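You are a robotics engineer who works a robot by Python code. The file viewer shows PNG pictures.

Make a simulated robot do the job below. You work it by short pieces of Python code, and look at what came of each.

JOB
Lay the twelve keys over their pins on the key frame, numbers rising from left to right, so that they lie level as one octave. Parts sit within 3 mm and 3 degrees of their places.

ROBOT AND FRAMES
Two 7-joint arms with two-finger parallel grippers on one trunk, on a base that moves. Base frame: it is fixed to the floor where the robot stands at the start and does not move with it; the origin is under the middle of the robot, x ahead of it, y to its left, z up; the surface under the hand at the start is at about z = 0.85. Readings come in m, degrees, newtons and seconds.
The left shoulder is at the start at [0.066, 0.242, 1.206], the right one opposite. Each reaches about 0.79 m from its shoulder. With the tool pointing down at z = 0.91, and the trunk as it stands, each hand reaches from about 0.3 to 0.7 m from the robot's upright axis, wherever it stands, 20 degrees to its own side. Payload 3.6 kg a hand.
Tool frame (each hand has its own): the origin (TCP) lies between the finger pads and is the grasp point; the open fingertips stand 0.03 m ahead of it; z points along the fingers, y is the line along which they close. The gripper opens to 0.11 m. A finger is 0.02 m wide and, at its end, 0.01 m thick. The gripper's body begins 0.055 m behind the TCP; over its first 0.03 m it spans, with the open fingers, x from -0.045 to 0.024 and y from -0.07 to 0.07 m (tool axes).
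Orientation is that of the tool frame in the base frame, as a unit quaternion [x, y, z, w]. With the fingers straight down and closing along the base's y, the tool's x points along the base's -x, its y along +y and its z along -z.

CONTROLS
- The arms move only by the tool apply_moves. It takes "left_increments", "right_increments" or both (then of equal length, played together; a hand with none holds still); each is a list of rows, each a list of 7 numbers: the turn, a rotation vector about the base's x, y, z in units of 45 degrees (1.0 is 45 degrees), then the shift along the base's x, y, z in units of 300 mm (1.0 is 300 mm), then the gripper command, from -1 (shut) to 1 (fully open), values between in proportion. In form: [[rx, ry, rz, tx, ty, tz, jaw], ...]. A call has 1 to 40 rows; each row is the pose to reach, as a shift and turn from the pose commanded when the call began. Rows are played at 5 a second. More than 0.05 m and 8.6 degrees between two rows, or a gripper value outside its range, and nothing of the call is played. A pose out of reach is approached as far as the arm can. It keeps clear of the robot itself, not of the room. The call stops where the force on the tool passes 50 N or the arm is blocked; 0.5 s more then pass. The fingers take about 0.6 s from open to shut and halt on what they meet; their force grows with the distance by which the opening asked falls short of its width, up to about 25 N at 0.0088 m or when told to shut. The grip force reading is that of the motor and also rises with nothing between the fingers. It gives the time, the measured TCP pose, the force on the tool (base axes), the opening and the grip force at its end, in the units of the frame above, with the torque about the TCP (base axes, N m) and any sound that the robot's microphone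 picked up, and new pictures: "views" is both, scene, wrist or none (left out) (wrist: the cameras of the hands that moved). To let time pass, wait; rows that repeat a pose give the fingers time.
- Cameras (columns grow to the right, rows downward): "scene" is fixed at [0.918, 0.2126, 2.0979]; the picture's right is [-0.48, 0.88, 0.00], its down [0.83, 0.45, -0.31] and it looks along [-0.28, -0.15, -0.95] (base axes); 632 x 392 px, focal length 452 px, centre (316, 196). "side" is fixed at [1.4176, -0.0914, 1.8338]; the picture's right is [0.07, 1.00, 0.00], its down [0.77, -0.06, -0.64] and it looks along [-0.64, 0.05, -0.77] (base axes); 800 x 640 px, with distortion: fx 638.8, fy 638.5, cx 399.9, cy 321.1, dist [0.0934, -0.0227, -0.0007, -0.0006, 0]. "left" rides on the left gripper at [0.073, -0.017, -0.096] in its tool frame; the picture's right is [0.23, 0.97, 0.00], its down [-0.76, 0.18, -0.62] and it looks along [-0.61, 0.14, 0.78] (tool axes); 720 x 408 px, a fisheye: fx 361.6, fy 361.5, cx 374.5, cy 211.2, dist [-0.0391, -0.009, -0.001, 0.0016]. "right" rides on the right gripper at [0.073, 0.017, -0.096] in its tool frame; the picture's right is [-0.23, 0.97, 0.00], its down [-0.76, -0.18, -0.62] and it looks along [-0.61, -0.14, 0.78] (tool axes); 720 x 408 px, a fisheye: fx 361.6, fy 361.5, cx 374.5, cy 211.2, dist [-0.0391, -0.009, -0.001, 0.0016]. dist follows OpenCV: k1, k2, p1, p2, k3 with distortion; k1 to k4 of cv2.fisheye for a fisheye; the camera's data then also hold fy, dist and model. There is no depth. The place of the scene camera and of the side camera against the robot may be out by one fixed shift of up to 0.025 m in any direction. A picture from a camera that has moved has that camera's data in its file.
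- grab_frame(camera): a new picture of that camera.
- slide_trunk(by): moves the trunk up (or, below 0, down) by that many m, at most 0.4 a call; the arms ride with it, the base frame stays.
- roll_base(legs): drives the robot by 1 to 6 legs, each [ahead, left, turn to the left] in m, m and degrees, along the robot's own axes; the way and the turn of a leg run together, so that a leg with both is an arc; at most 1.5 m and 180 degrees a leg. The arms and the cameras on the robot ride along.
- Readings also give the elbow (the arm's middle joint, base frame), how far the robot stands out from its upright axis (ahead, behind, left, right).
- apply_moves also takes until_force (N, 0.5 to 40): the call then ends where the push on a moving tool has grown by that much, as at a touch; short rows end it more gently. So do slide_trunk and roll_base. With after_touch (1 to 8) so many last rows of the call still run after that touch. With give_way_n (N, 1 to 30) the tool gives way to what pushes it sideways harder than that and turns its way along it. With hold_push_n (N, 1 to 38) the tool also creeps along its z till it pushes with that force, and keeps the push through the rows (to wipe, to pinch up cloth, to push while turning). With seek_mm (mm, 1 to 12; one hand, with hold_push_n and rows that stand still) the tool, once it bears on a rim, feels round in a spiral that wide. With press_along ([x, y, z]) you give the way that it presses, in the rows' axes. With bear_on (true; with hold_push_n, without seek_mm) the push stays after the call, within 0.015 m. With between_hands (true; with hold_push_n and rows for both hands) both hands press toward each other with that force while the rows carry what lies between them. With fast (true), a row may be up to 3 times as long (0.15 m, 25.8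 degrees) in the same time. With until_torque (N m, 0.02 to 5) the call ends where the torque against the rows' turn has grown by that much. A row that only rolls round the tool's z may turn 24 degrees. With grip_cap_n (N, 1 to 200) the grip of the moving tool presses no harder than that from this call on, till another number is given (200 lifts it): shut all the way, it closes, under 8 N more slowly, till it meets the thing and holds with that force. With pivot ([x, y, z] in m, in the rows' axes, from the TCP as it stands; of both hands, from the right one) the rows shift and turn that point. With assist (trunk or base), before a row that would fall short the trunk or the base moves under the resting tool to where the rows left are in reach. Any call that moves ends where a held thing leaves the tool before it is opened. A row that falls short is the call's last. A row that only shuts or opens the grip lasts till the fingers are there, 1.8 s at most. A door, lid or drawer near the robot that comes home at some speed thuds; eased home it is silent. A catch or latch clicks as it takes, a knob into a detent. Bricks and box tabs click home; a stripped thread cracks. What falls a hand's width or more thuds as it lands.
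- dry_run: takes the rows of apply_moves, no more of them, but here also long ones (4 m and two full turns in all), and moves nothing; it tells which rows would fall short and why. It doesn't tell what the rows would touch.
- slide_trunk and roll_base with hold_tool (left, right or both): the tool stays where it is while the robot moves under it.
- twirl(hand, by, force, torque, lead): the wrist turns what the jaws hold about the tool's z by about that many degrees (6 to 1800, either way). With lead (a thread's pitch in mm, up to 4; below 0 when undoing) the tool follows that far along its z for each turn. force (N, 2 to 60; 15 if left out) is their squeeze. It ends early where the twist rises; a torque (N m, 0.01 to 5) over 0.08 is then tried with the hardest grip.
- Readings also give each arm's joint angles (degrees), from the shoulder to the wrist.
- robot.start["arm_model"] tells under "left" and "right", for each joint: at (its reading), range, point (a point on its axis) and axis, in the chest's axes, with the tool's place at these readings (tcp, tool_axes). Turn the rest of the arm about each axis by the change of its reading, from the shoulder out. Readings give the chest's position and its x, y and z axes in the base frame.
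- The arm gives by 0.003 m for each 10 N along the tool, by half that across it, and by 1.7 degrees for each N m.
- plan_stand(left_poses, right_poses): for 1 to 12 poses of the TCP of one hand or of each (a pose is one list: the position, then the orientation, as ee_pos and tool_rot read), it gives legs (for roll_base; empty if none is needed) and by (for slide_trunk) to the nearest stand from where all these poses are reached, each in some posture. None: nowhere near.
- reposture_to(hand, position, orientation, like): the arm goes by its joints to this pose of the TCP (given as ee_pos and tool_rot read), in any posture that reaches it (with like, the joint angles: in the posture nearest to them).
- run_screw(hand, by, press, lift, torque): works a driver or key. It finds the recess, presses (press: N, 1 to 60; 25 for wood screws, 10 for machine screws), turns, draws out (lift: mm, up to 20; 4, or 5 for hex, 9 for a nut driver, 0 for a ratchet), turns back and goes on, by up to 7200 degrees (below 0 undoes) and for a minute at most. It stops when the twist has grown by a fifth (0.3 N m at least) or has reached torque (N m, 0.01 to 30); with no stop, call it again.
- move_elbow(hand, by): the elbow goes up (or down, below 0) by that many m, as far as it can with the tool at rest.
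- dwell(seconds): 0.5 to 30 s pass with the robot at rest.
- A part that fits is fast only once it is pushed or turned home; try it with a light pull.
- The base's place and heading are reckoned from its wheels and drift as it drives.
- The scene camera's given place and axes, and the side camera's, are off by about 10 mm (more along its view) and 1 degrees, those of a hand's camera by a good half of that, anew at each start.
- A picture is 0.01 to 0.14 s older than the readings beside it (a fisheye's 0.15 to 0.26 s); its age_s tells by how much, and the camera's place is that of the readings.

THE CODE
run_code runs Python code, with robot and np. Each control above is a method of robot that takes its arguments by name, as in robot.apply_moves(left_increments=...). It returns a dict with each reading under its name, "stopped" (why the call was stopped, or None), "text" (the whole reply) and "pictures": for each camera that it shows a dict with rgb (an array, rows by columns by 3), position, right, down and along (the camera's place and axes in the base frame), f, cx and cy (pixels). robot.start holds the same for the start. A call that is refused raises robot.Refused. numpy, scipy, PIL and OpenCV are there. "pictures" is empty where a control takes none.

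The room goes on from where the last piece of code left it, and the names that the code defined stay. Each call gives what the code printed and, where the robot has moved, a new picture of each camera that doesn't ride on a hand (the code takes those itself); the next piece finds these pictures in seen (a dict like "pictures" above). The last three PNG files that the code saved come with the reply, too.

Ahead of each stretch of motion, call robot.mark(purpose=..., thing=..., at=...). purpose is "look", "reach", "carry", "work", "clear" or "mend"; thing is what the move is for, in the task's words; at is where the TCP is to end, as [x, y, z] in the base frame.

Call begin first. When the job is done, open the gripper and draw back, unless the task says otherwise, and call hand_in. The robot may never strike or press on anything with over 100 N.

Request:
begin()

```text
The code runs in /workdir/runs/start0.
time: 0.0
left_ee_pos: [0.4357, 0.2478, 1.2266]
left_tool_rot: [-0.001, 1.0, 0.0, 0.0]
left_force: [-0.4, 0.8, 0.3]
left_ft_torque: [-0.02, -0.01, 0.04]
left_finger_gap: 0.1102
left_grasp_force: 0.0
left_joint angles: [135.5, 48.5, -101.1, 101.6, 163.8, -128.0, 99.5]
left_elbow: [0.2504, 0.4587, 1.341]
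right_ee_pos: [0.3841, -0.1477, 1.1552]
right_tool_rot: [-0.001, 1.0, 0.0, 0.001]
right_force: [-0.3, 0.0, -0.3]
right_ft_torque: [0.01, 0.05, 0.02]
right_finger_gap: 0.11
right_grasp_force: 0.0
right_joint angles: [121.4, 40.5, -90.5, 118.1, -105.5, 116.2, -140.4]
right_elbow: [0.2975, -0.4231, 1.3096]
trunk travel left (down, up): [-0.322, 0.442]
robot x, y, heading: [-0.0017, 0.005, -0.1]
stands out: [0.49, 0.27, 0.527, 0.483]
chest position: [0.0471, 0.0004, 1.2086]
chest axes: [[0.9916, 0.0, -0.1293], [0.0, 1.0, 0.0], [0.1293, 0.0, 0.9916]]
at 0 s; pictures: scene, side
```

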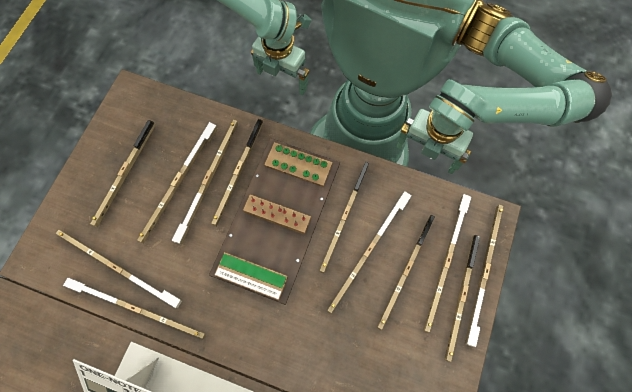

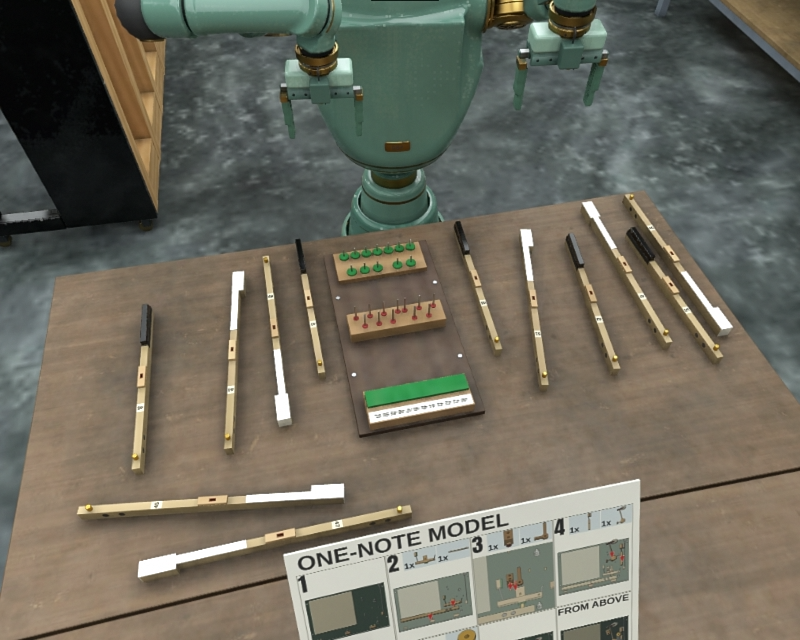

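```python
import numpy as np, cv2
from PIL import Image
print(robot.start.keys())
for k,v in robot.start['pictures'].items():
    print(k,{a:b for a,b in v.items() if a!='rgb'}, v['rgb'].shape)
print(robot.start['arm_model'])
P0=robot.start['pictures']
def save(img,name,s=1,box=None,interp=cv2.INTER_CUBIC):
    if box is not None:
        img=img[box[1]:box[3],box[0]:box[2]]
    if s!=1: img=cv2.resize(img,None,fx=s,fy=s,interpolation=interp)
    Image.fromarray(img).save(name)
L0=robot.grab_frame(camera='left'); R0=robot.grab_frame(camera='right')
print(L0.keys())
print({a:b for a,b in L0['pictures']['left'].items() if a!='rgb'})
print({a:b for a,b in R0['pictures']['right'].items() if a!='rgb'})
save(L0['pictures']['left']['rgb'],'l.png',2)
save(R0['pictures']['right']['rgb'],'r.png',2)
save(P0['side']['rgb'],'s.png',2,(0,170,800,640))
```

```text
dict_keys(['stopped', 'text', 'time', 'left_ee_pos', 'left_tool_rot', 'left_force', 'left_ft_torque', 'left_finger_gap', 'left_grasp_force', 'left_joint angles', 'left_elbow', 'right_ee_pos', 'right_tool_rot', 'right_force', 'right_ft_torque', 'right_finger_gap', 'right_grasp_force', 'right_joint angles', 'right_elbow', 'trunk travel left (down, up)', 'robot x, y, heading', 'stands out', 'chest position', 'chest axes', 'pictures', 'arm_model'])
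scene {'position': array([0.918 , 0.2126, 2.0979]), 'right': array([-0.4788,  0.8779,  0.    ]), 'down': array([ 0.8337,  0.4547, -0.3133]), 'along': array([-0.2751, -0.15  , -0.9496]), 'f': 452.0, 'cx': 316.0, 'cy': 196.0, 'age_s': 0.023} (392, 632, 3)
right {'position': array([ 0.3124, -0.1299,  1.2492]), 'right': array([ 0.2264,  0.9741, -0.0021]), 'down': array([ 0.7628, -0.176 ,  0.6223]), 'along': array([ 0.6057, -0.1425, -0.7828]), 'f': 361.6, 'cx': 374.5, 'cy': 211.2, 'fy': 361.5, 'dist': array([-0.0391, -0.009 , -0.001 ,  0.0016]), 'model': 'fisheye', 'age_s': 0.19} (408, 720, 3)
left {'position': array([0.361 , 0.2291, 1.3216]), 'right': array([-2.291e-01,  9.734e-01,  2.000e-04]), 'down': array([0.7614, 0.1791, 0.623 ]), 'along': array([ 0.6064,  0.1428, -0.7822]), 'f': 361.6, 'cx': 374.5, 'cy': 211.2, 'fy': 361.5, 'dist': array([-0.0391, -0.009 , -0.001 ,  0.0016]), 'model': 'fisheye', 'age_s': 0.245} (408, 720, 3)
side {'position': array([ 1.4176, -0.0914,  1.8338]), 'right': array([0.0734, 0.9973, 0.    ]), 'down': array([ 0.7686, -0.0565, -0.6373]), 'along': array([-0.6356,  0.0468, -0.7706]), 'f': 638.8, 'cx': 399.9, 'cy': 321.1, 'fy': 638.5, 'dist': array([ 0.0934, -0.0227, -0.0007, -0.0006,  0.    ]), 'model': 'radial', 'age_s': 0.034} (640, 800, 3)
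{'left': {'at': [135.45, 48.48, -101.15, 101.64, 163.83, -127.99, 99.51], 'range': [[-66.0, 170.0], [-23.0, 147.0], [-147.0, 147.0], [2.0, 144.0], [-164.0, 164.0], [-164.0, 164.0], [-172.0, 172.0]], 'point': [[0.0194, 0.1736, 0.0002], [0.0194, 0.2417, 0.0002], [0.0629, 0.3117, 0.0445], [0.1834, 0.4563, 0.159], [0.2508, 0.4013, 0.201], [0.3577, 0.2469, 0.2568], [0.3648, 0.2469, 0.2023]], 'axis': [[0.0, -1.0, 0.0], [-0.713, 0.0, 0.7011], [-0.4647, -0.7488, -0.4726], [0.5981, 0.1282, -0.7911], [-0.5458, 0.788, -0.2849], [-0.9119, 0.1423, 0.3849], [-0.1299, 0.0003, 0.9915]], 'slides': [False, False, False, False, False, False, False], 'tcp': [0.3824, 0.2469, 0.0685], 'tool_axes': [[-0.9915, -0.0011, -0.1299], [-0.001, 1.0, -0.0005], [0.1299, -0.0003, -0.9915]]}, 'right': {'at': [121.4, 40.54, -90.48, 118.07, -105.54, 116.22, -140.39], 'range': [[-66.0, 170.0], [-23.0, 147.0], [-147.0, 147.0], [2.0, 144.0], [-164.0, 164.0], [-164.0, 164.0], [-172.0, 172.0]], 'point': [[0.0194, -0.1737, 0.0002], [0.0194, -0.2418, 0.0002], [0.0801, -0.3026, 0.0373], [0.238, -0.4224, 0.1335], [0.2797, -0.3387, 0.158], [0.3165, -0.1475, 0.1789], [0.3236, -0.1475, 0.1243]], 'axis': [[0.0, -1.0, 0.0], [0.5214, 0.0, -0.8533], [0.6485, -0.65, 0.3962], [-0.5168, 0.0063, 0.8561], [0.1881, 0.9764, 0.1064], [-0.4828, 0.6671, -0.5673], [0.1292, 0.0, -0.9916]], 'slides': [False, False, False, False, False, False, False], 'tcp': [0.3411, -0.1475, -0.0095], 'tool_axes': [[-0.9916, -0.0001, -0.1292], [-0.0001, 1.0, 0.0], [0.1292, 0.0, -0.9916]]}}
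dict_keys(['stopped', 'text', 'taken', 'pictures'])
{'position': array([0.361 , 0.2291, 1.3216]), 'right': array([-2.291e-01,  9.734e-01,  2.000e-04]), 'down': array([0.7614, 0.1791, 0.623 ]), 'along': array([ 0.6064,  0.1428, -0.7822]), 'f': 361.6, 'cx': 374.5, 'cy': 211.2, 'fy': 361.5, 'dist': array([-0.0391, -0.009 , -0.001 ,  0.0016]), 'model': 'fisheye', 'age_s': 0.245}
{'position': array([ 0.3124, -0.1299,  1.2492]), 'right': array([ 0.2264,  0.9741, -0.0021]), 'down': array([ 0.7628, -0.176 ,  0.6223]), 'along': array([ 0.6057, -0.1425, -0.7828]), 'f': 361.6, 'cx': 374.5, 'cy': 211.2, 'fy': 361.5, 'dist': array([-0.0391, -0.009 , -0.001 ,  0.0016]), 'model': 'fisheye', 'age_s': 0.19}
at 0 s; pictures: l.png, r.png, s.png
```

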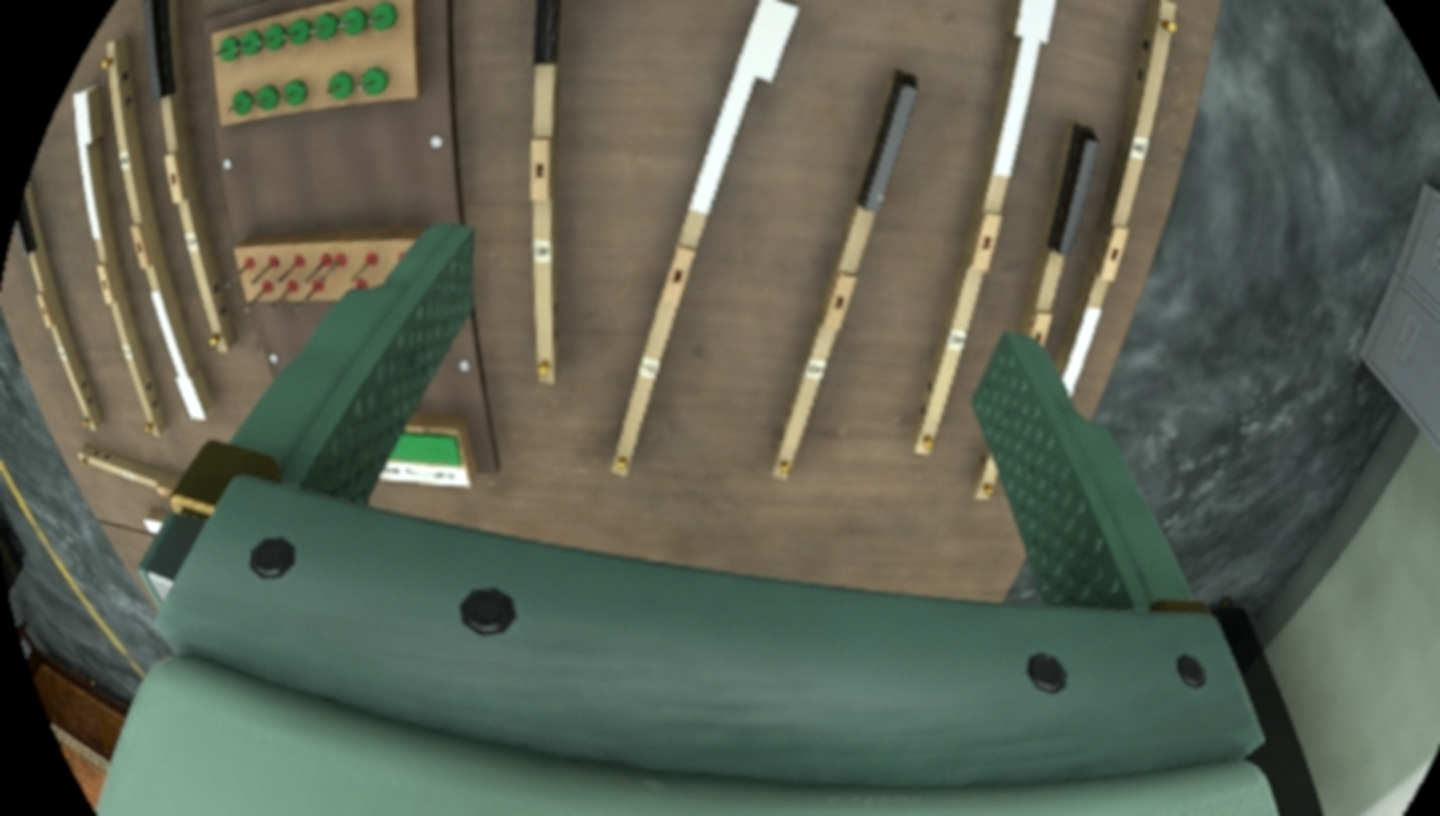

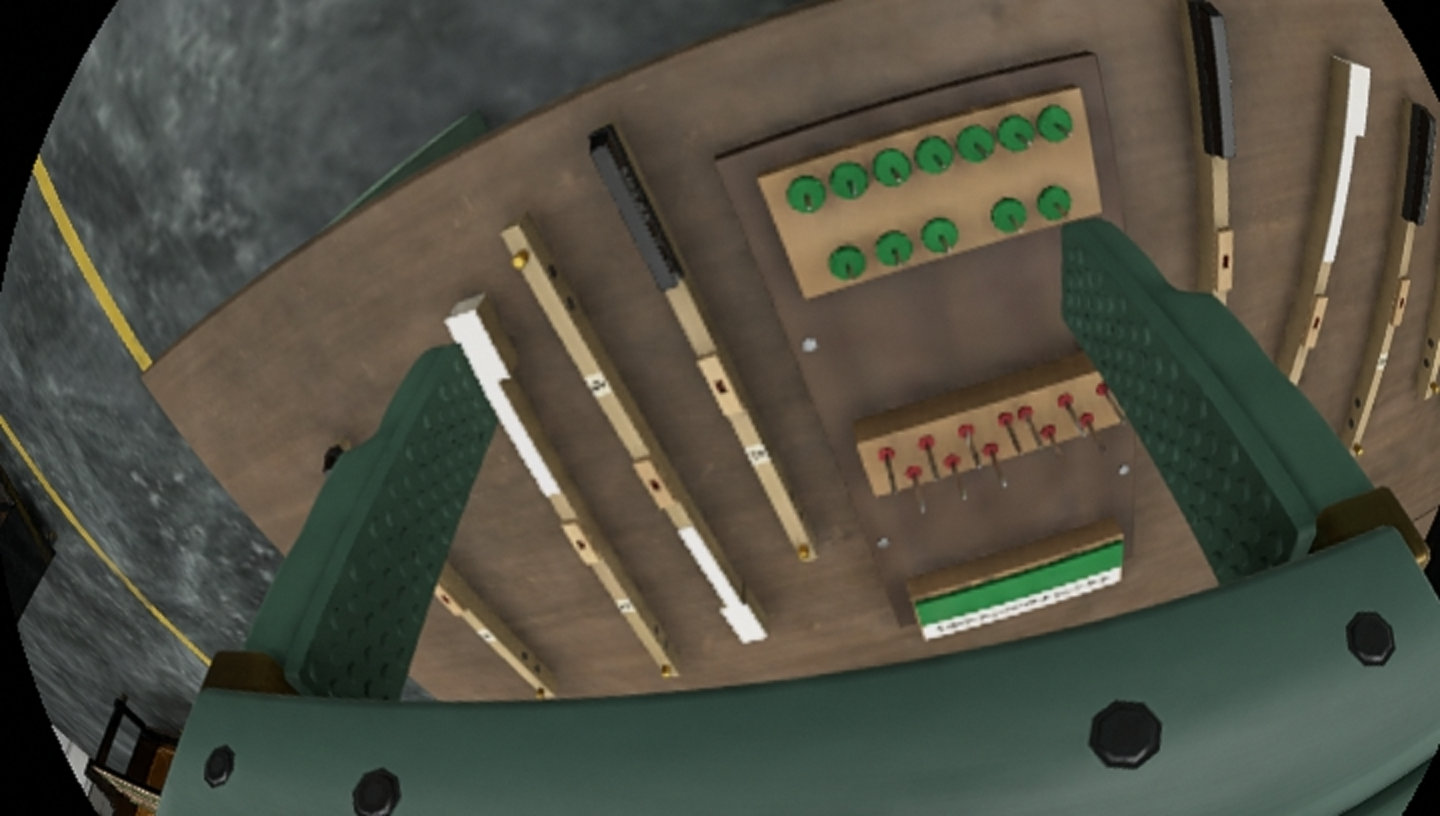

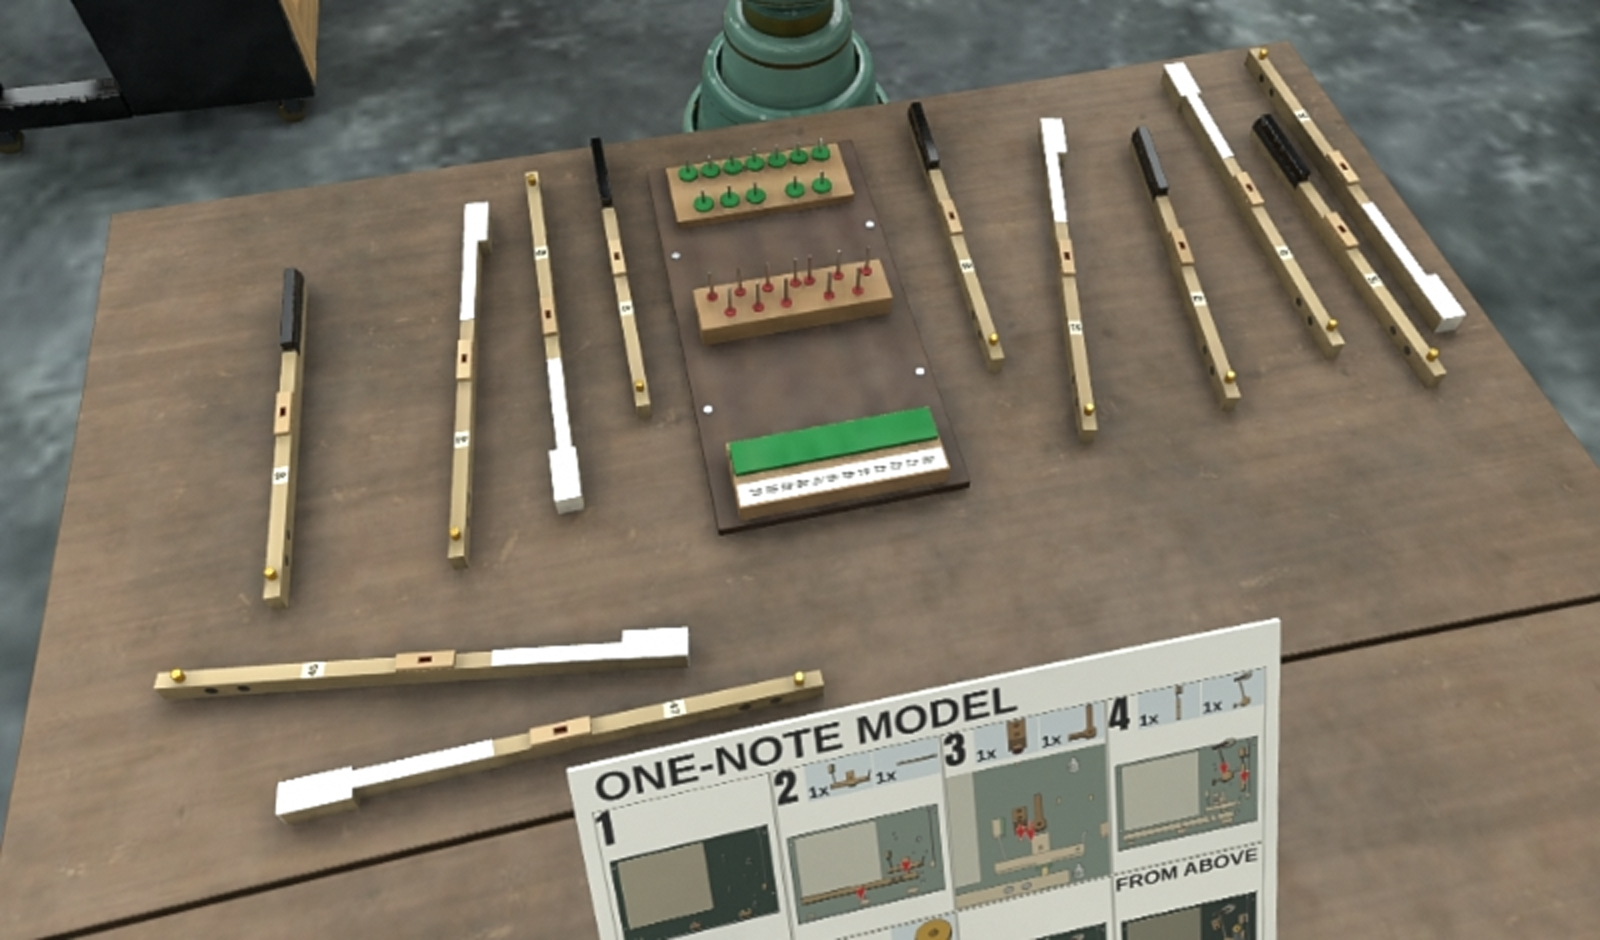

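```python
def avg(cam,n=8):
    ims=[];p=None
    for i in range(n):
        p=robot.grab_frame(camera=cam)['pictures'][cam]; ims.append(p['rgb'].astype(float))
    q=dict(p); q['rgb']=np.clip(np.mean(ims,0)+.5,0,255).astype(np.uint8); q['sd']=np.std(ims,0).mean()
    return q
A={c:avg(c) for c in ['side','scene','left','right']}
print({c:A[c]['sd'] for c in A})
save(A['side']['rgb'],'a.png',6,(310,220,510,450),cv2.INTER_LANCZOS4)
save(A['side']['rgb'],'b.png',5,(440,180,750,400),cv2.INTER_LANCZOS4)
save(A['side']['rgb'],'c.png',4,(60,230,430,600),cv2.INTER_LANCZOS4)
```

```text
{'side': np.float64(0.7120332947770774), 'scene': np.float64(0.6889489655368232), 'left': np.float64(4.1953829267316625), 'right': np.float64(3.0754018284637934)}
at 0 s; pictures: a.png, b.png, c.png
```

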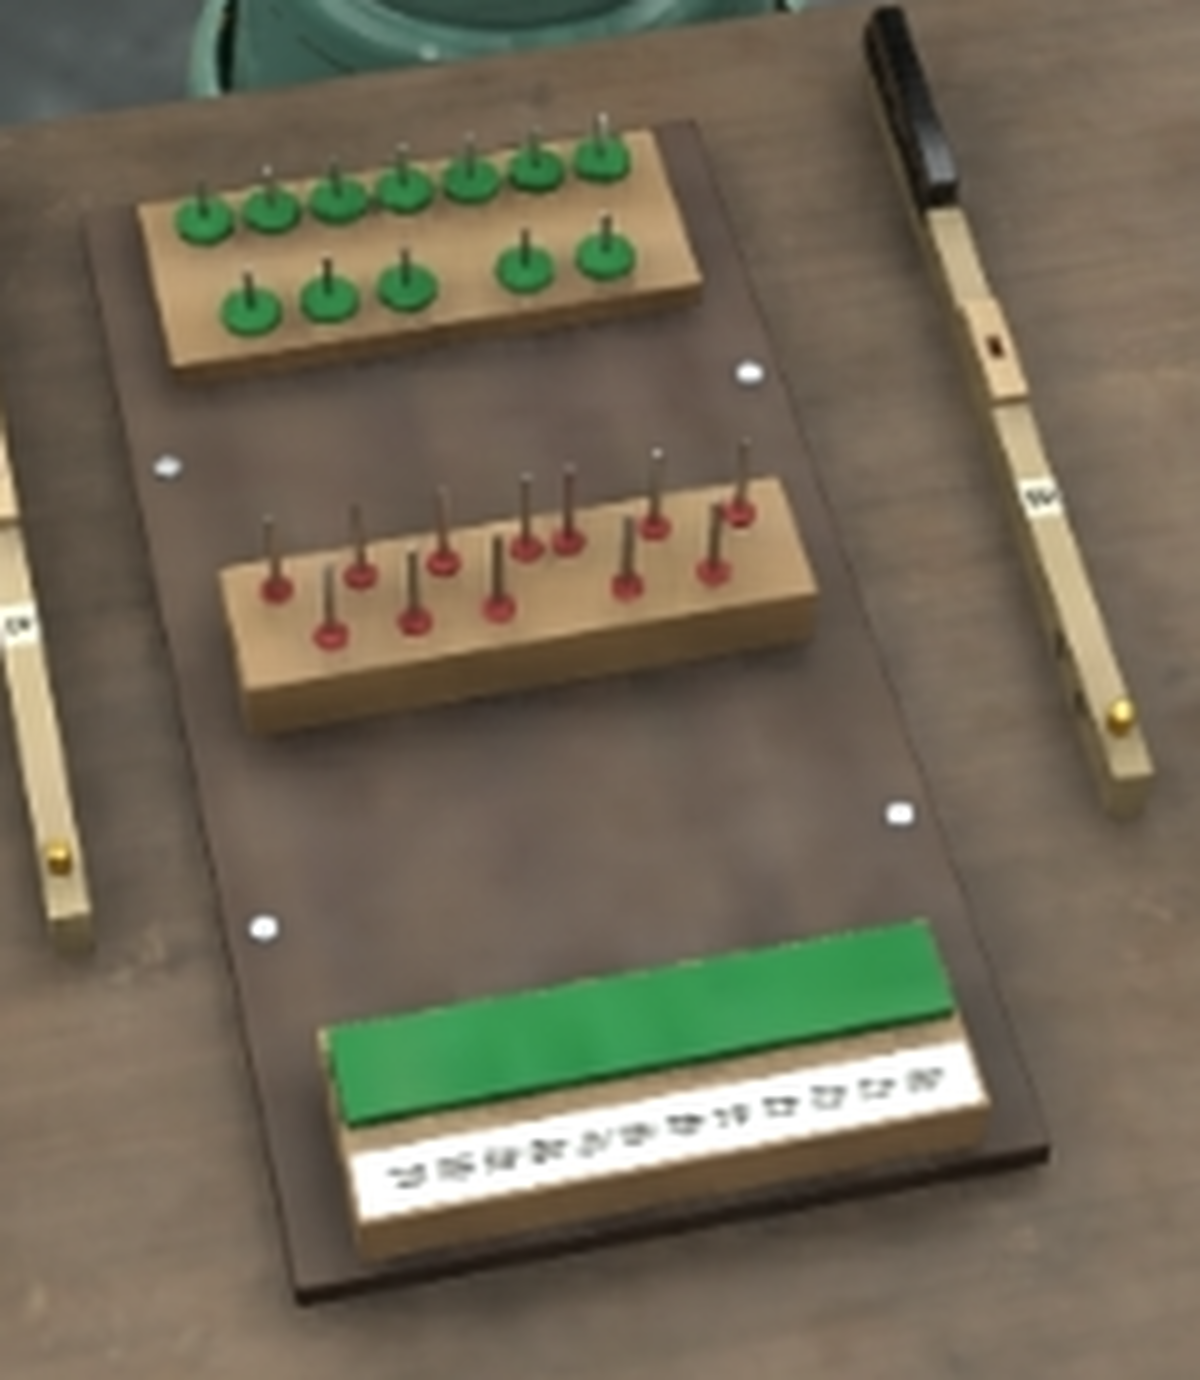

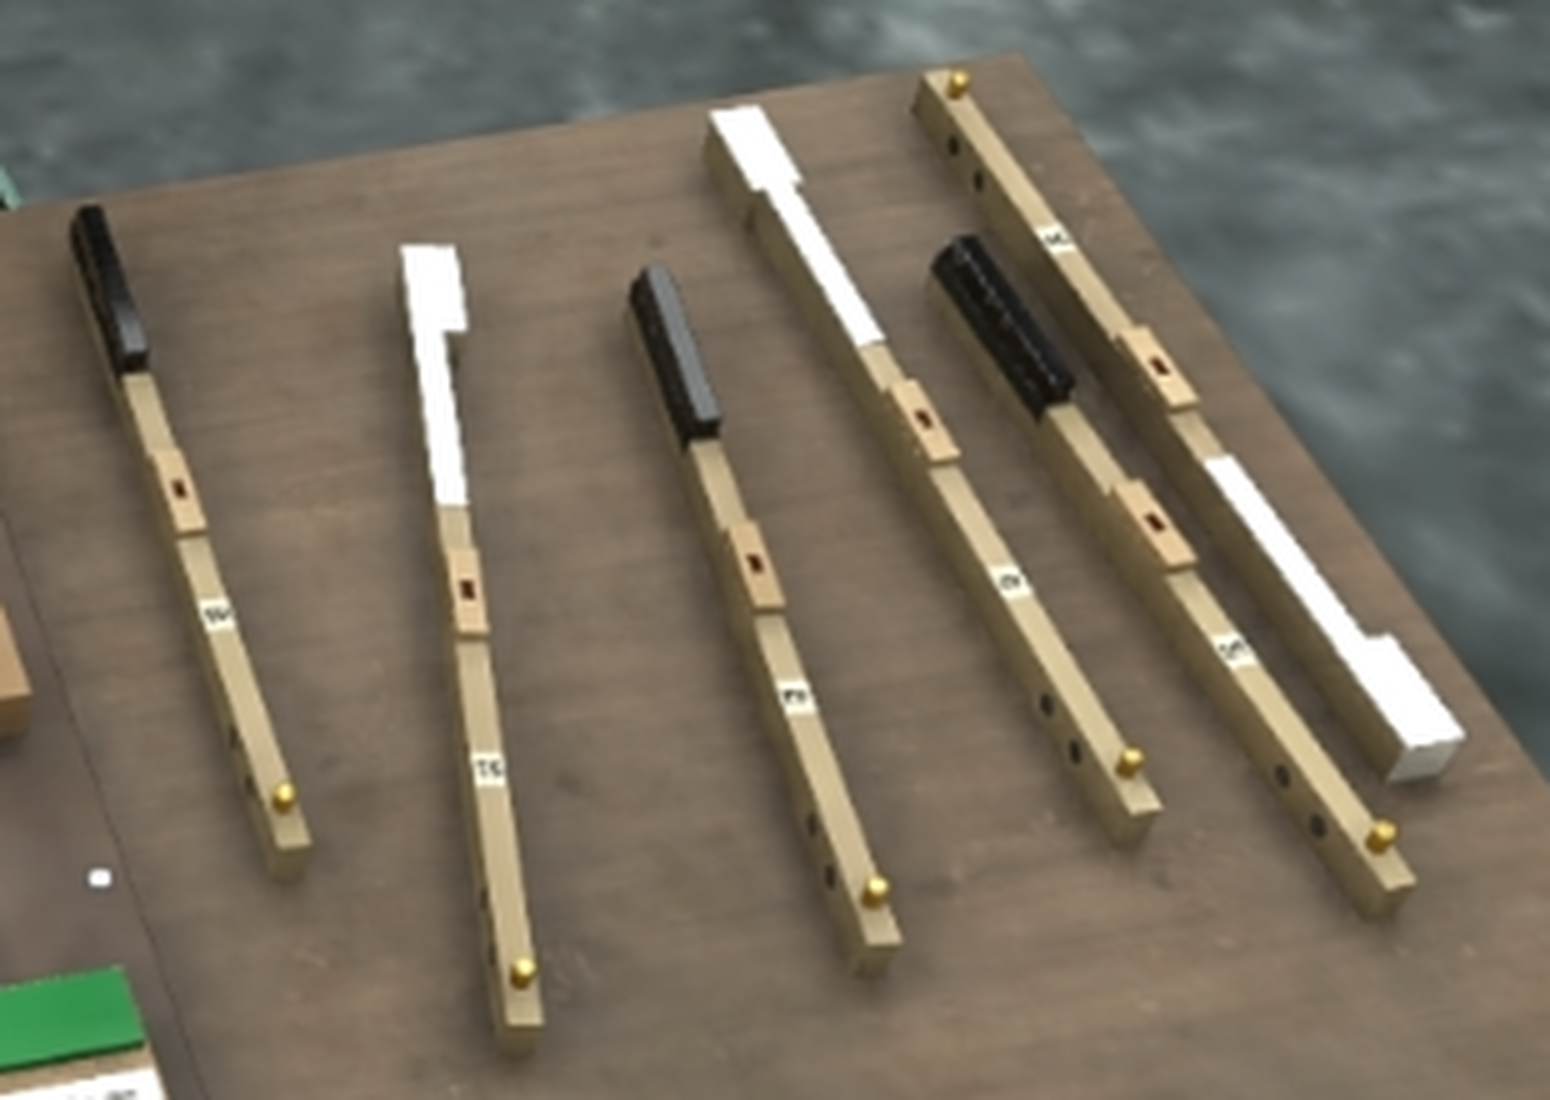

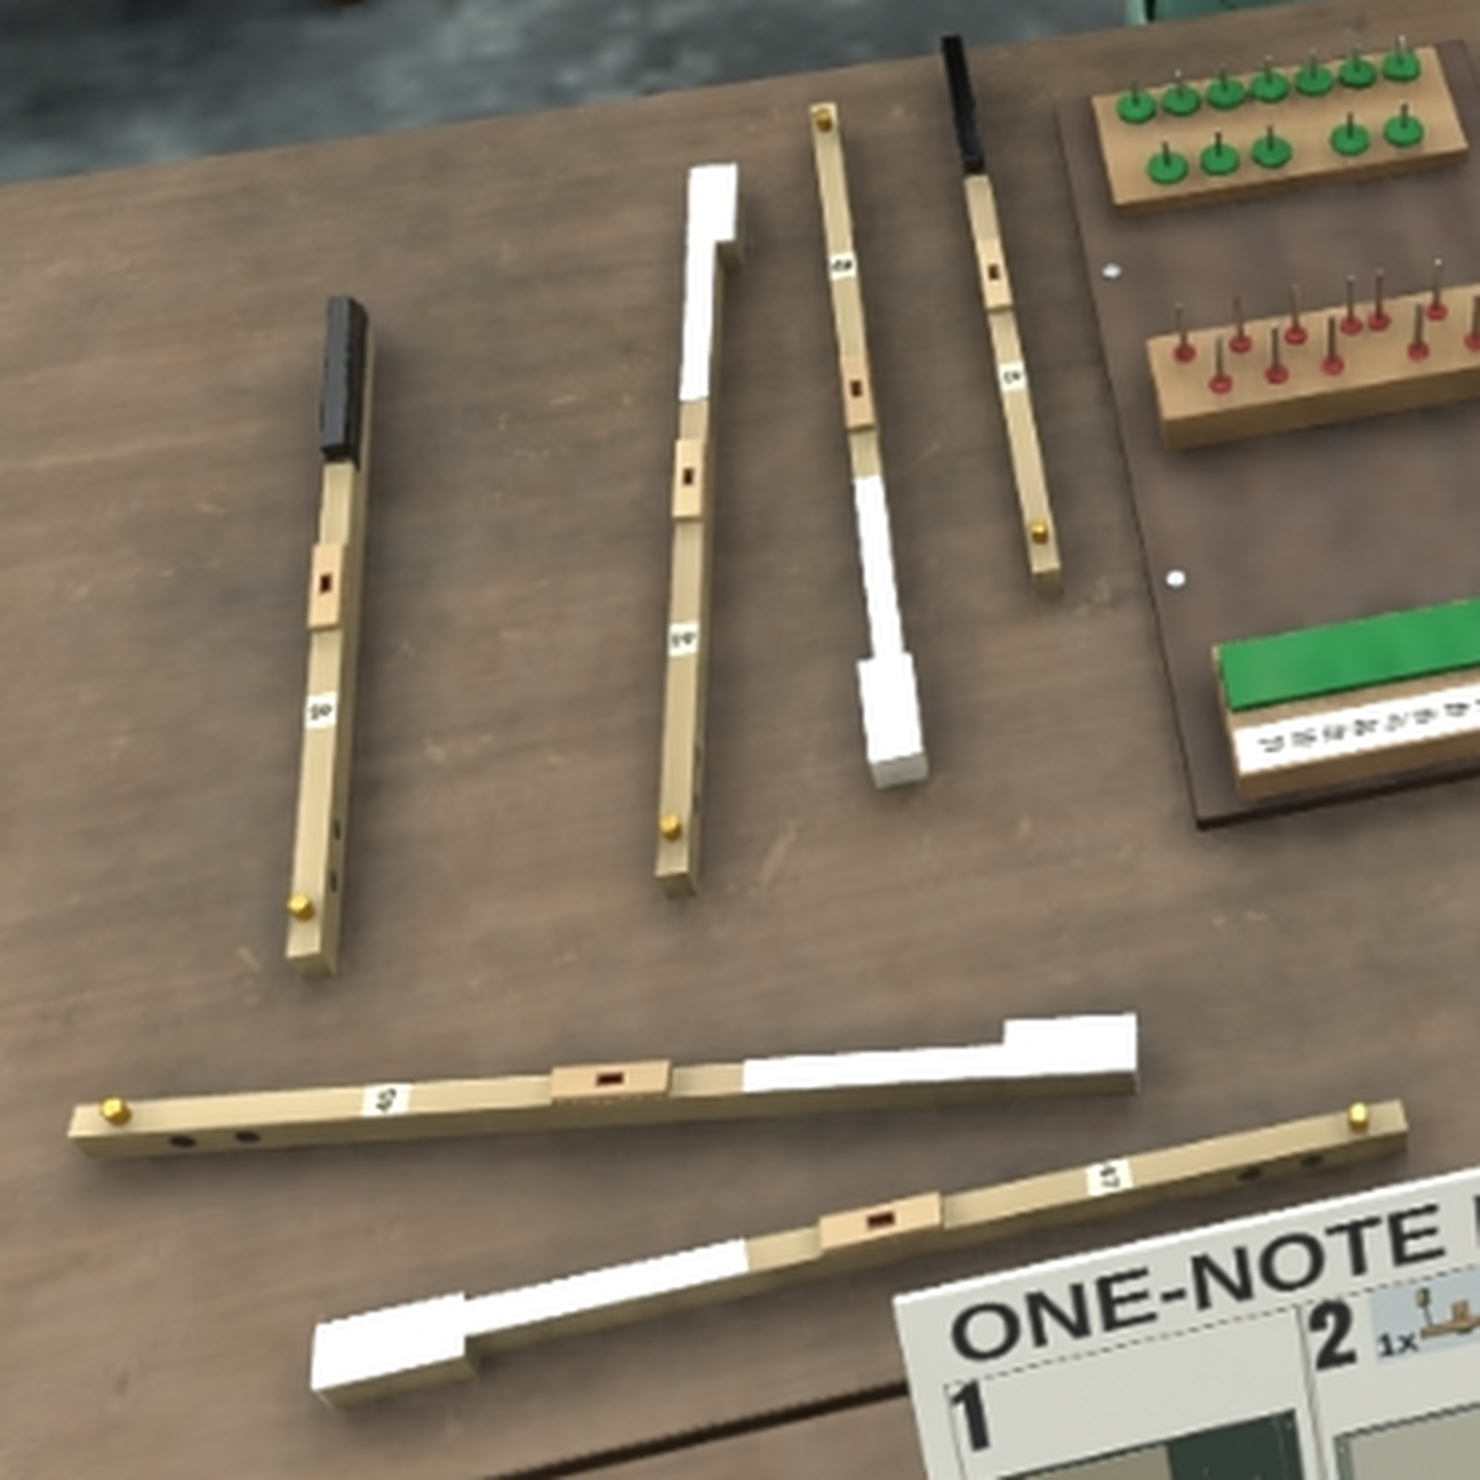

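```python
from scipy.spatial.transform import Rotation as Rot
from scipy.optimize import least_squares
def camR(c): 
    R=np.array([c['right'],c['down'],c['along']],float).T
    U,_,Vt=np.linalg.svd(R); return U@Vt
def proj(c,P):
    P=np.asarray(P,float); sh=P.shape[:-1]
    X=(P.reshape(-1,3)-c['position'])@camR(c)
    fx=c['f'];fy=c.get('fy',fx); m=c.get('model')
    if m=='fisheye':
        r=np.hypot(X[:,0],X[:,1]); th=np.arctan2(r,X[:,2]); k=c['dist']
        td=th*(1+k[0]*th**2+k[1]*th**4+k[2]*th**6+k[3]*th**8)
        s=td/np.maximum(r,1e-12); x=X[:,0]*s;y=X[:,1]*s
    else:
        x=X[:,0]/X[:,2];y=X[:,1]/X[:,2]
        if m=='radial':
            k1,k2,p1,p2,k3=c['dist']; r2=x*x+y*y; g=1+k1*r2+k2*r2**2+k3*r2**3
            x,y=x*g+2*p1*x*y+p2*(r2+2*x*x), y*g+p1*(r2+2*y*y)+2*p2*x*y
    return np.stack([fx*x+c['cx'],fy*y+c['cy']],-1).reshape(sh+(2,))
def ray(c,uv):
    uv=np.asarray(uv,float).reshape(-1,2)
    fx=c['f'];fy=c.get('fy',fx); m=c.get('model')
    x=(uv[:,0]-c['cx'])/fx;y=(uv[:,1]-c['cy'])/fy
    if m=='fisheye':
        td=np.hypot(x,y);th=td.copy();k=c['dist']
        for i in range(30): th=td/(1+k[0]*th**2+k[1]*th**4+k[2]*th**6+k[3]*th**8)
        s=np.sin(th)/np.maximum(td,1e-12); d=np.stack([x*s,y*s,np.cos(th)],-1)
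    else:
        if m=='radial':
            k1,k2,p1,p2,k3=c['dist'];x0,y0=x.copy(),y.copy()
            for i in range(30):
                r2=x*x+y*y; g=1+k1*r2+k2*r2**2+k3*r2**3
                x,y=(x0-2*p1*x*y-p2*(r2+2*x*x))/g,(y0-p1*(r2+2*y*y)-2*p2*x*y)/g
        d=np.stack([x,y,np.ones_like(x)],-1); d/=np.linalg.norm(d,axis=1)[:,None]
    return d@camR(c).T
def onz(c,uv,z):
    d=ray(c,uv); t=(z-c['position'][2])/d[:,2]; return (c['position']+d*t[:,None]).squeeze()
def tri(obs):
    Am=np.zeros((3,3));b=np.zeros(3)
    for c,uv in obs:
        d=ray(c,uv)[0];M=np.eye(3)-np.outer(d,d);Am+=M;b+=M@c['position']
    return np.linalg.solve(Am,b)
def ortho(c,z,xr,yr,res=0.001):
    # up = +x, left=+y
    xs=np.arange(xr[1],xr[0],-res); ys=np.arange(yr[1],yr[0],-res)
    X,Y=np.meshgrid(xs,ys,indexing='ij'); uv=proj(c,np.stack([X,Y,np.full_like(X,z)],-1)).astype(np.float32)
    return cv2.remap(c['rgb'],uv[...,0],uv[...,1],cv2.INTER_CUBIC)
def grid(im,xr,yr,res,step=0.1):
    im=im.copy()
    for x in np.arange(np.ceil(xr[0]/step)*step,xr[1],step):
        r=int(round((xr[1]-x)/res)); cv2.line(im,(0,r),(15,r),(0,255,255),1); cv2.putText(im,'%.2f'%x,(16,r+4),0,0.45,(0,255,255),1)
    for y in np.arange(np.ceil(yr[0]/step)*step,yr[1],step):
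        r=int(round((yr[1]-y)/res)); cv2.line(im,(r,0),(r,15),(0,255,255),1); cv2.putText(im,'%.2f'%y,(r-15,28),0,0.45,(0,255,255),1)
    return im
xr=(0.25,1.1);yr=(-0.65,0.65)
save(grid(ortho(A['side'],0.875,xr,yr),xr,yr,0.001),'a.png')
save(grid(ortho(A['scene'],0.875,xr,yr),xr,yr,0.001),'b.png')
save(grid(ortho(A['right'],0.875,xr,yr),xr,yr,0.001),'c.png')
```

```text
at 0 s; pictures: a.png, b.png, c.png
```

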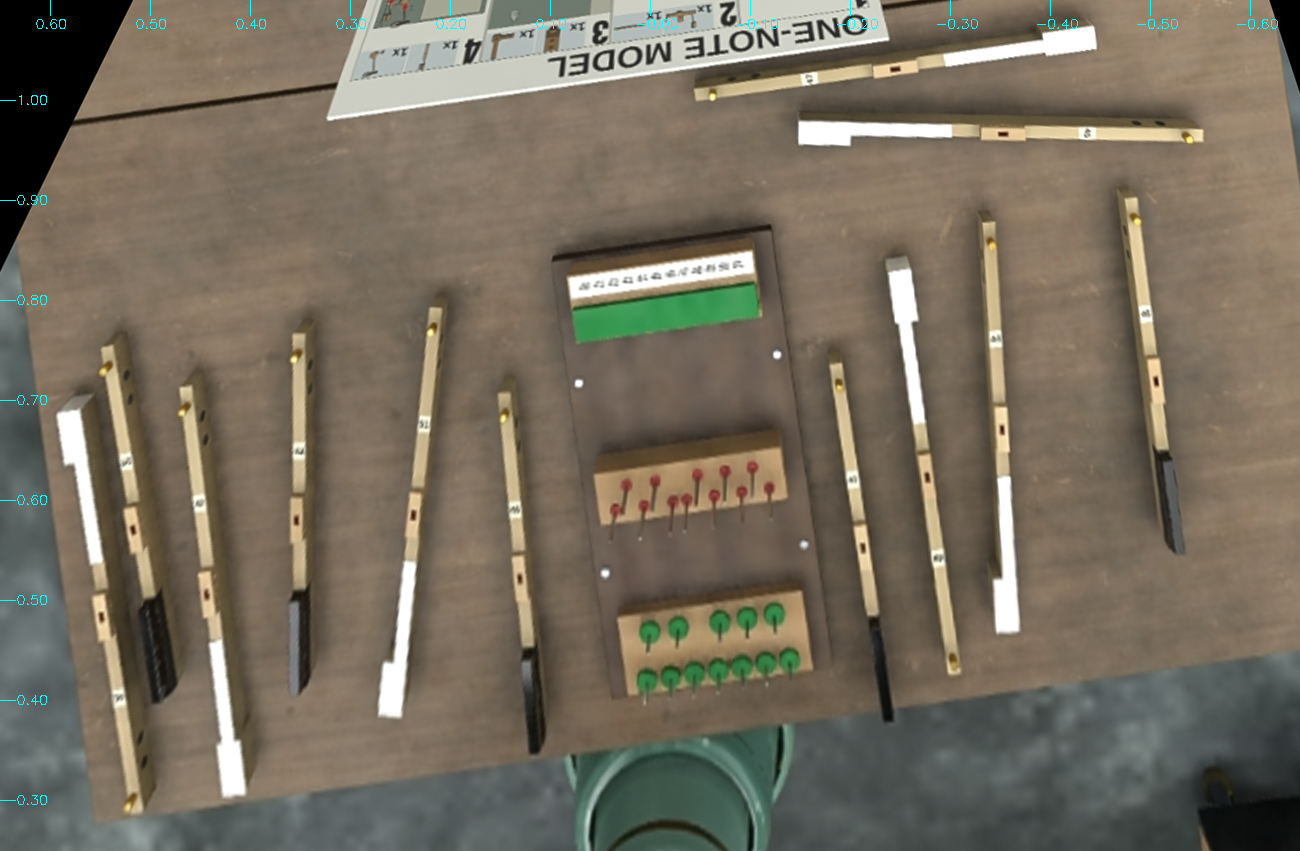

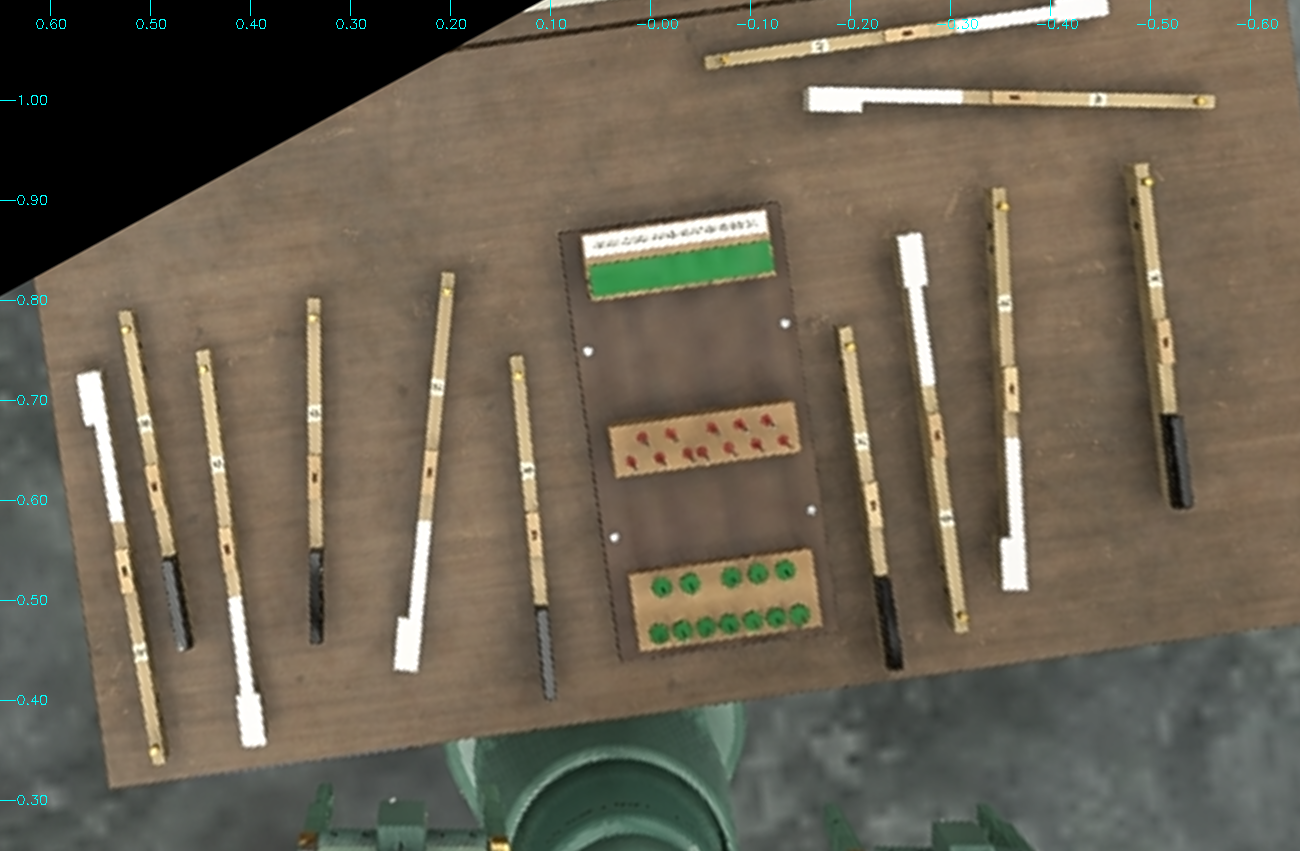

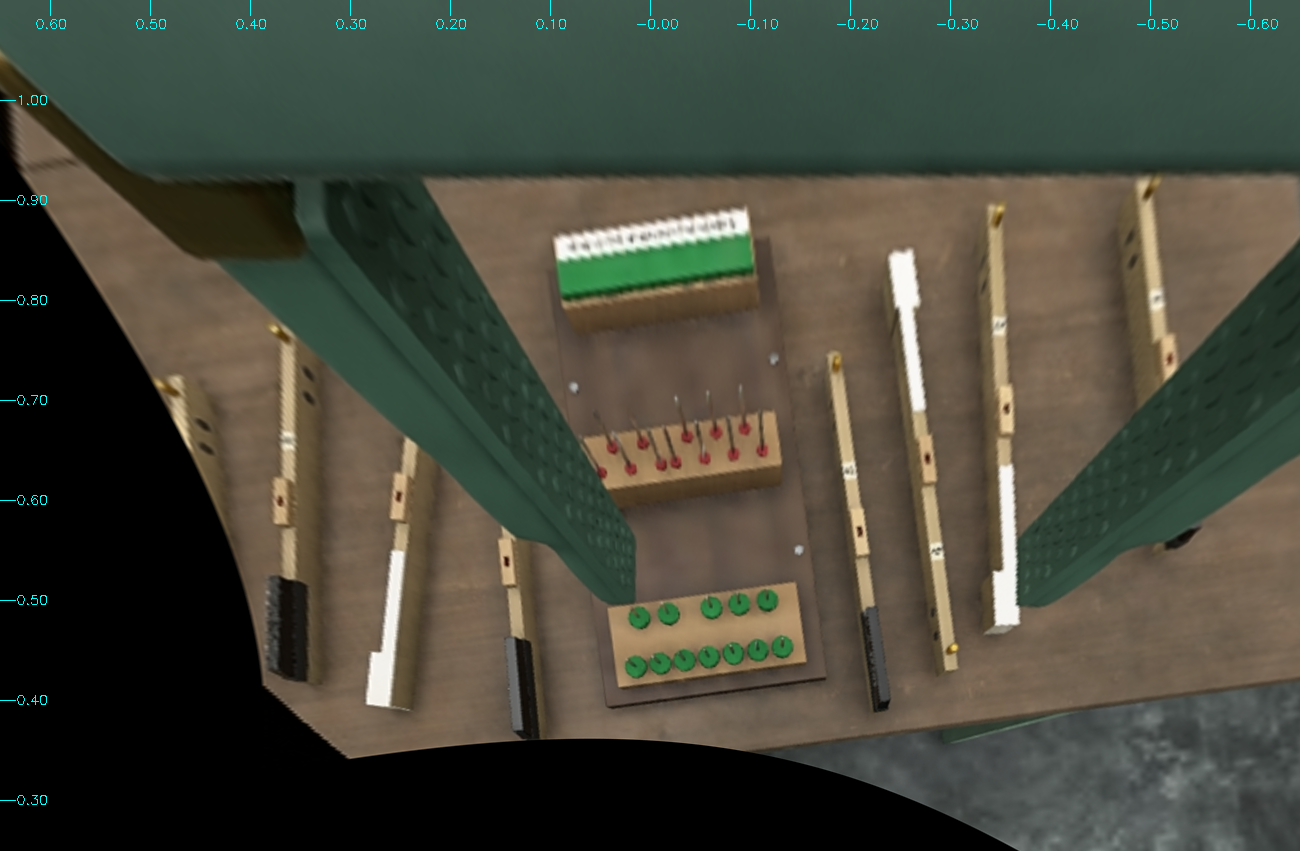

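```python
import time
from scipy import ndimage as ndi
def blobs(score,thr,amin=2,amax=1e9):
    lab,n=ndi.label(score>thr); out=[]
    for i,sl in enumerate(ndi.find_objects(lab)):
        m=(lab==i+1); a=m.sum()
        if a<amin or a>amax: continue
        m2=ndi.binary_dilation(m); w=np.clip(score-thr*0.6,0,None)*m2
        cy,cx=ndi.center_of_mass(w); out.append((cx,cy,a))
    return np.array(out)
def sc_green(im):
    f=im.astype(float); return f[...,1]-np.maximum(f[...,0],f[...,2])
def sc_red(im):
    f=im.astype(float); return (f[...,0]-f[...,1])/(f[...,0]+f[...,1]+10)*100
np.set_printoptions(precision=4,suppress=True,linewidth=160)
for c in A:
    print(c); print(np.round(blobs(sc_red(A[c]['rgb']),24,2,200),1).tolist())
save(A['right']['rgb'],'a.png',5,(340,10,660,330),cv2.INTER_LANCZOS4)
save(A['left']['rgb'],'b.png',4,(230,0,630,270),cv2.INTER_LANCZOS4)
save(A['right']['rgb'],'c.png',5,(200,40,440,360),cv2.INTER_LANCZOS4)
```

```text
side
[[670.7, 284.4, 2.0], [590.7, 292.4, 2.0], [533.1, 297.4, 2.0], [432.5, 305.2, 15.0], [418.5, 307.5, 14.0], [404.1, 309.9, 16.0], [397.3, 311.0, 16.0], [383.4, 313.4, 18.0], [428.4, 314.9, 14.0], [369.7, 315.7, 14.0], [414.0, 317.4, 16.0], [355.6, 318.0, 13.0], [392.7, 320.9, 18.0], [378.7, 323.2, 17.0], [364.7, 325.6, 17.0], [140.9, 375.4, 3.0], [212.0, 499.3, 8.0], [280.1, 534.4, 7.0], [611.5, 553.5, 8.0], [621.7, 557.4, 9.0], [512.4, 585.4, 29.0], [452.6, 602.2, 12.0], [429.8, 615.6, 11.0]]
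scene
[[477.1, 10.6, 2.0], [476.2, 12.6, 2.0], [475.1, 14.6, 2.0], [474.1, 16.7, 2.0], [465.5, 33.0, 4.0], [460.0, 33.5, 2.0], [463.9, 35.7, 2.0], [457.8, 38.0, 4.0], [462.8, 37.9, 4.0], [252.8, 199.9, 8.0], [261.6, 203.1, 7.0], [270.7, 206.6, 7.0], [254.2, 208.6, 7.0], [279.6, 209.7, 9.0], [284.1, 211.5, 8.0], [263.1, 211.7, 9.0], [272.1, 215.2, 7.0], [293.6, 214.7, 7.0], [303.1, 218.2, 7.0], [286.0, 220.2, 8.0], [295.4, 223.9, 8.0]]
left
[[170.1, 129.4, 16.0], [185.5, 129.0, 18.0], [149.3, 130.2, 14.0], [162.9, 129.7, 19.0], [136.5, 130.6, 11.0], [124.4, 131.2, 13.0], [179.9, 141.2, 11.0], [133.4, 143.0, 13.0], [145.7, 142.6, 13.0], [158.6, 142.5, 14.0], [9.1, 316.0, 3.0], [38.7, 341.7, 37.0], [29.9, 344.3, 41.0], [51.4, 349.6, 5.0], [55.6, 352.3, 3.0], [58.4, 354.0, 2.0], [38.6, 365.9, 18.0], [30.0, 376.6, 8.0], [34.1, 384.6, 15.0], [40.5, 396.6, 23.0]]
right
[[612.4, 130.3, 10.0], [700.2, 151.5, 2.0], [658.0, 160.5, 2.0], [359.1, 192.5, 2.0], [550.4, 194.2, 25.0], [360.4, 194.3, 3.0], [531.9, 199.8, 36.0], [511.8, 205.7, 36.0], [502.2, 209.0, 41.0], [542.8, 209.0, 31.0], [482.3, 214.6, 41.0], [523.7, 215.2, 34.0], [462.6, 220.9, 43.0], [494.8, 224.1, 38.0], [442.6, 226.5, 40.0], [475.4, 230.1, 40.0], [456.3, 235.5, 38.0], [327.2, 242.3, 6.0], [76.3, 382.5, 165.0], [84.6, 373.8, 2.0], [67.0, 382.5, 2.0], [66.1, 384.5, 2.0], [67.1, 386.9, 3.0], [75.0, 393.5, 11.0], [66.5, 405.2, 12.0]]
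at 0 s; pictures: a.png, b.png, c.png
```

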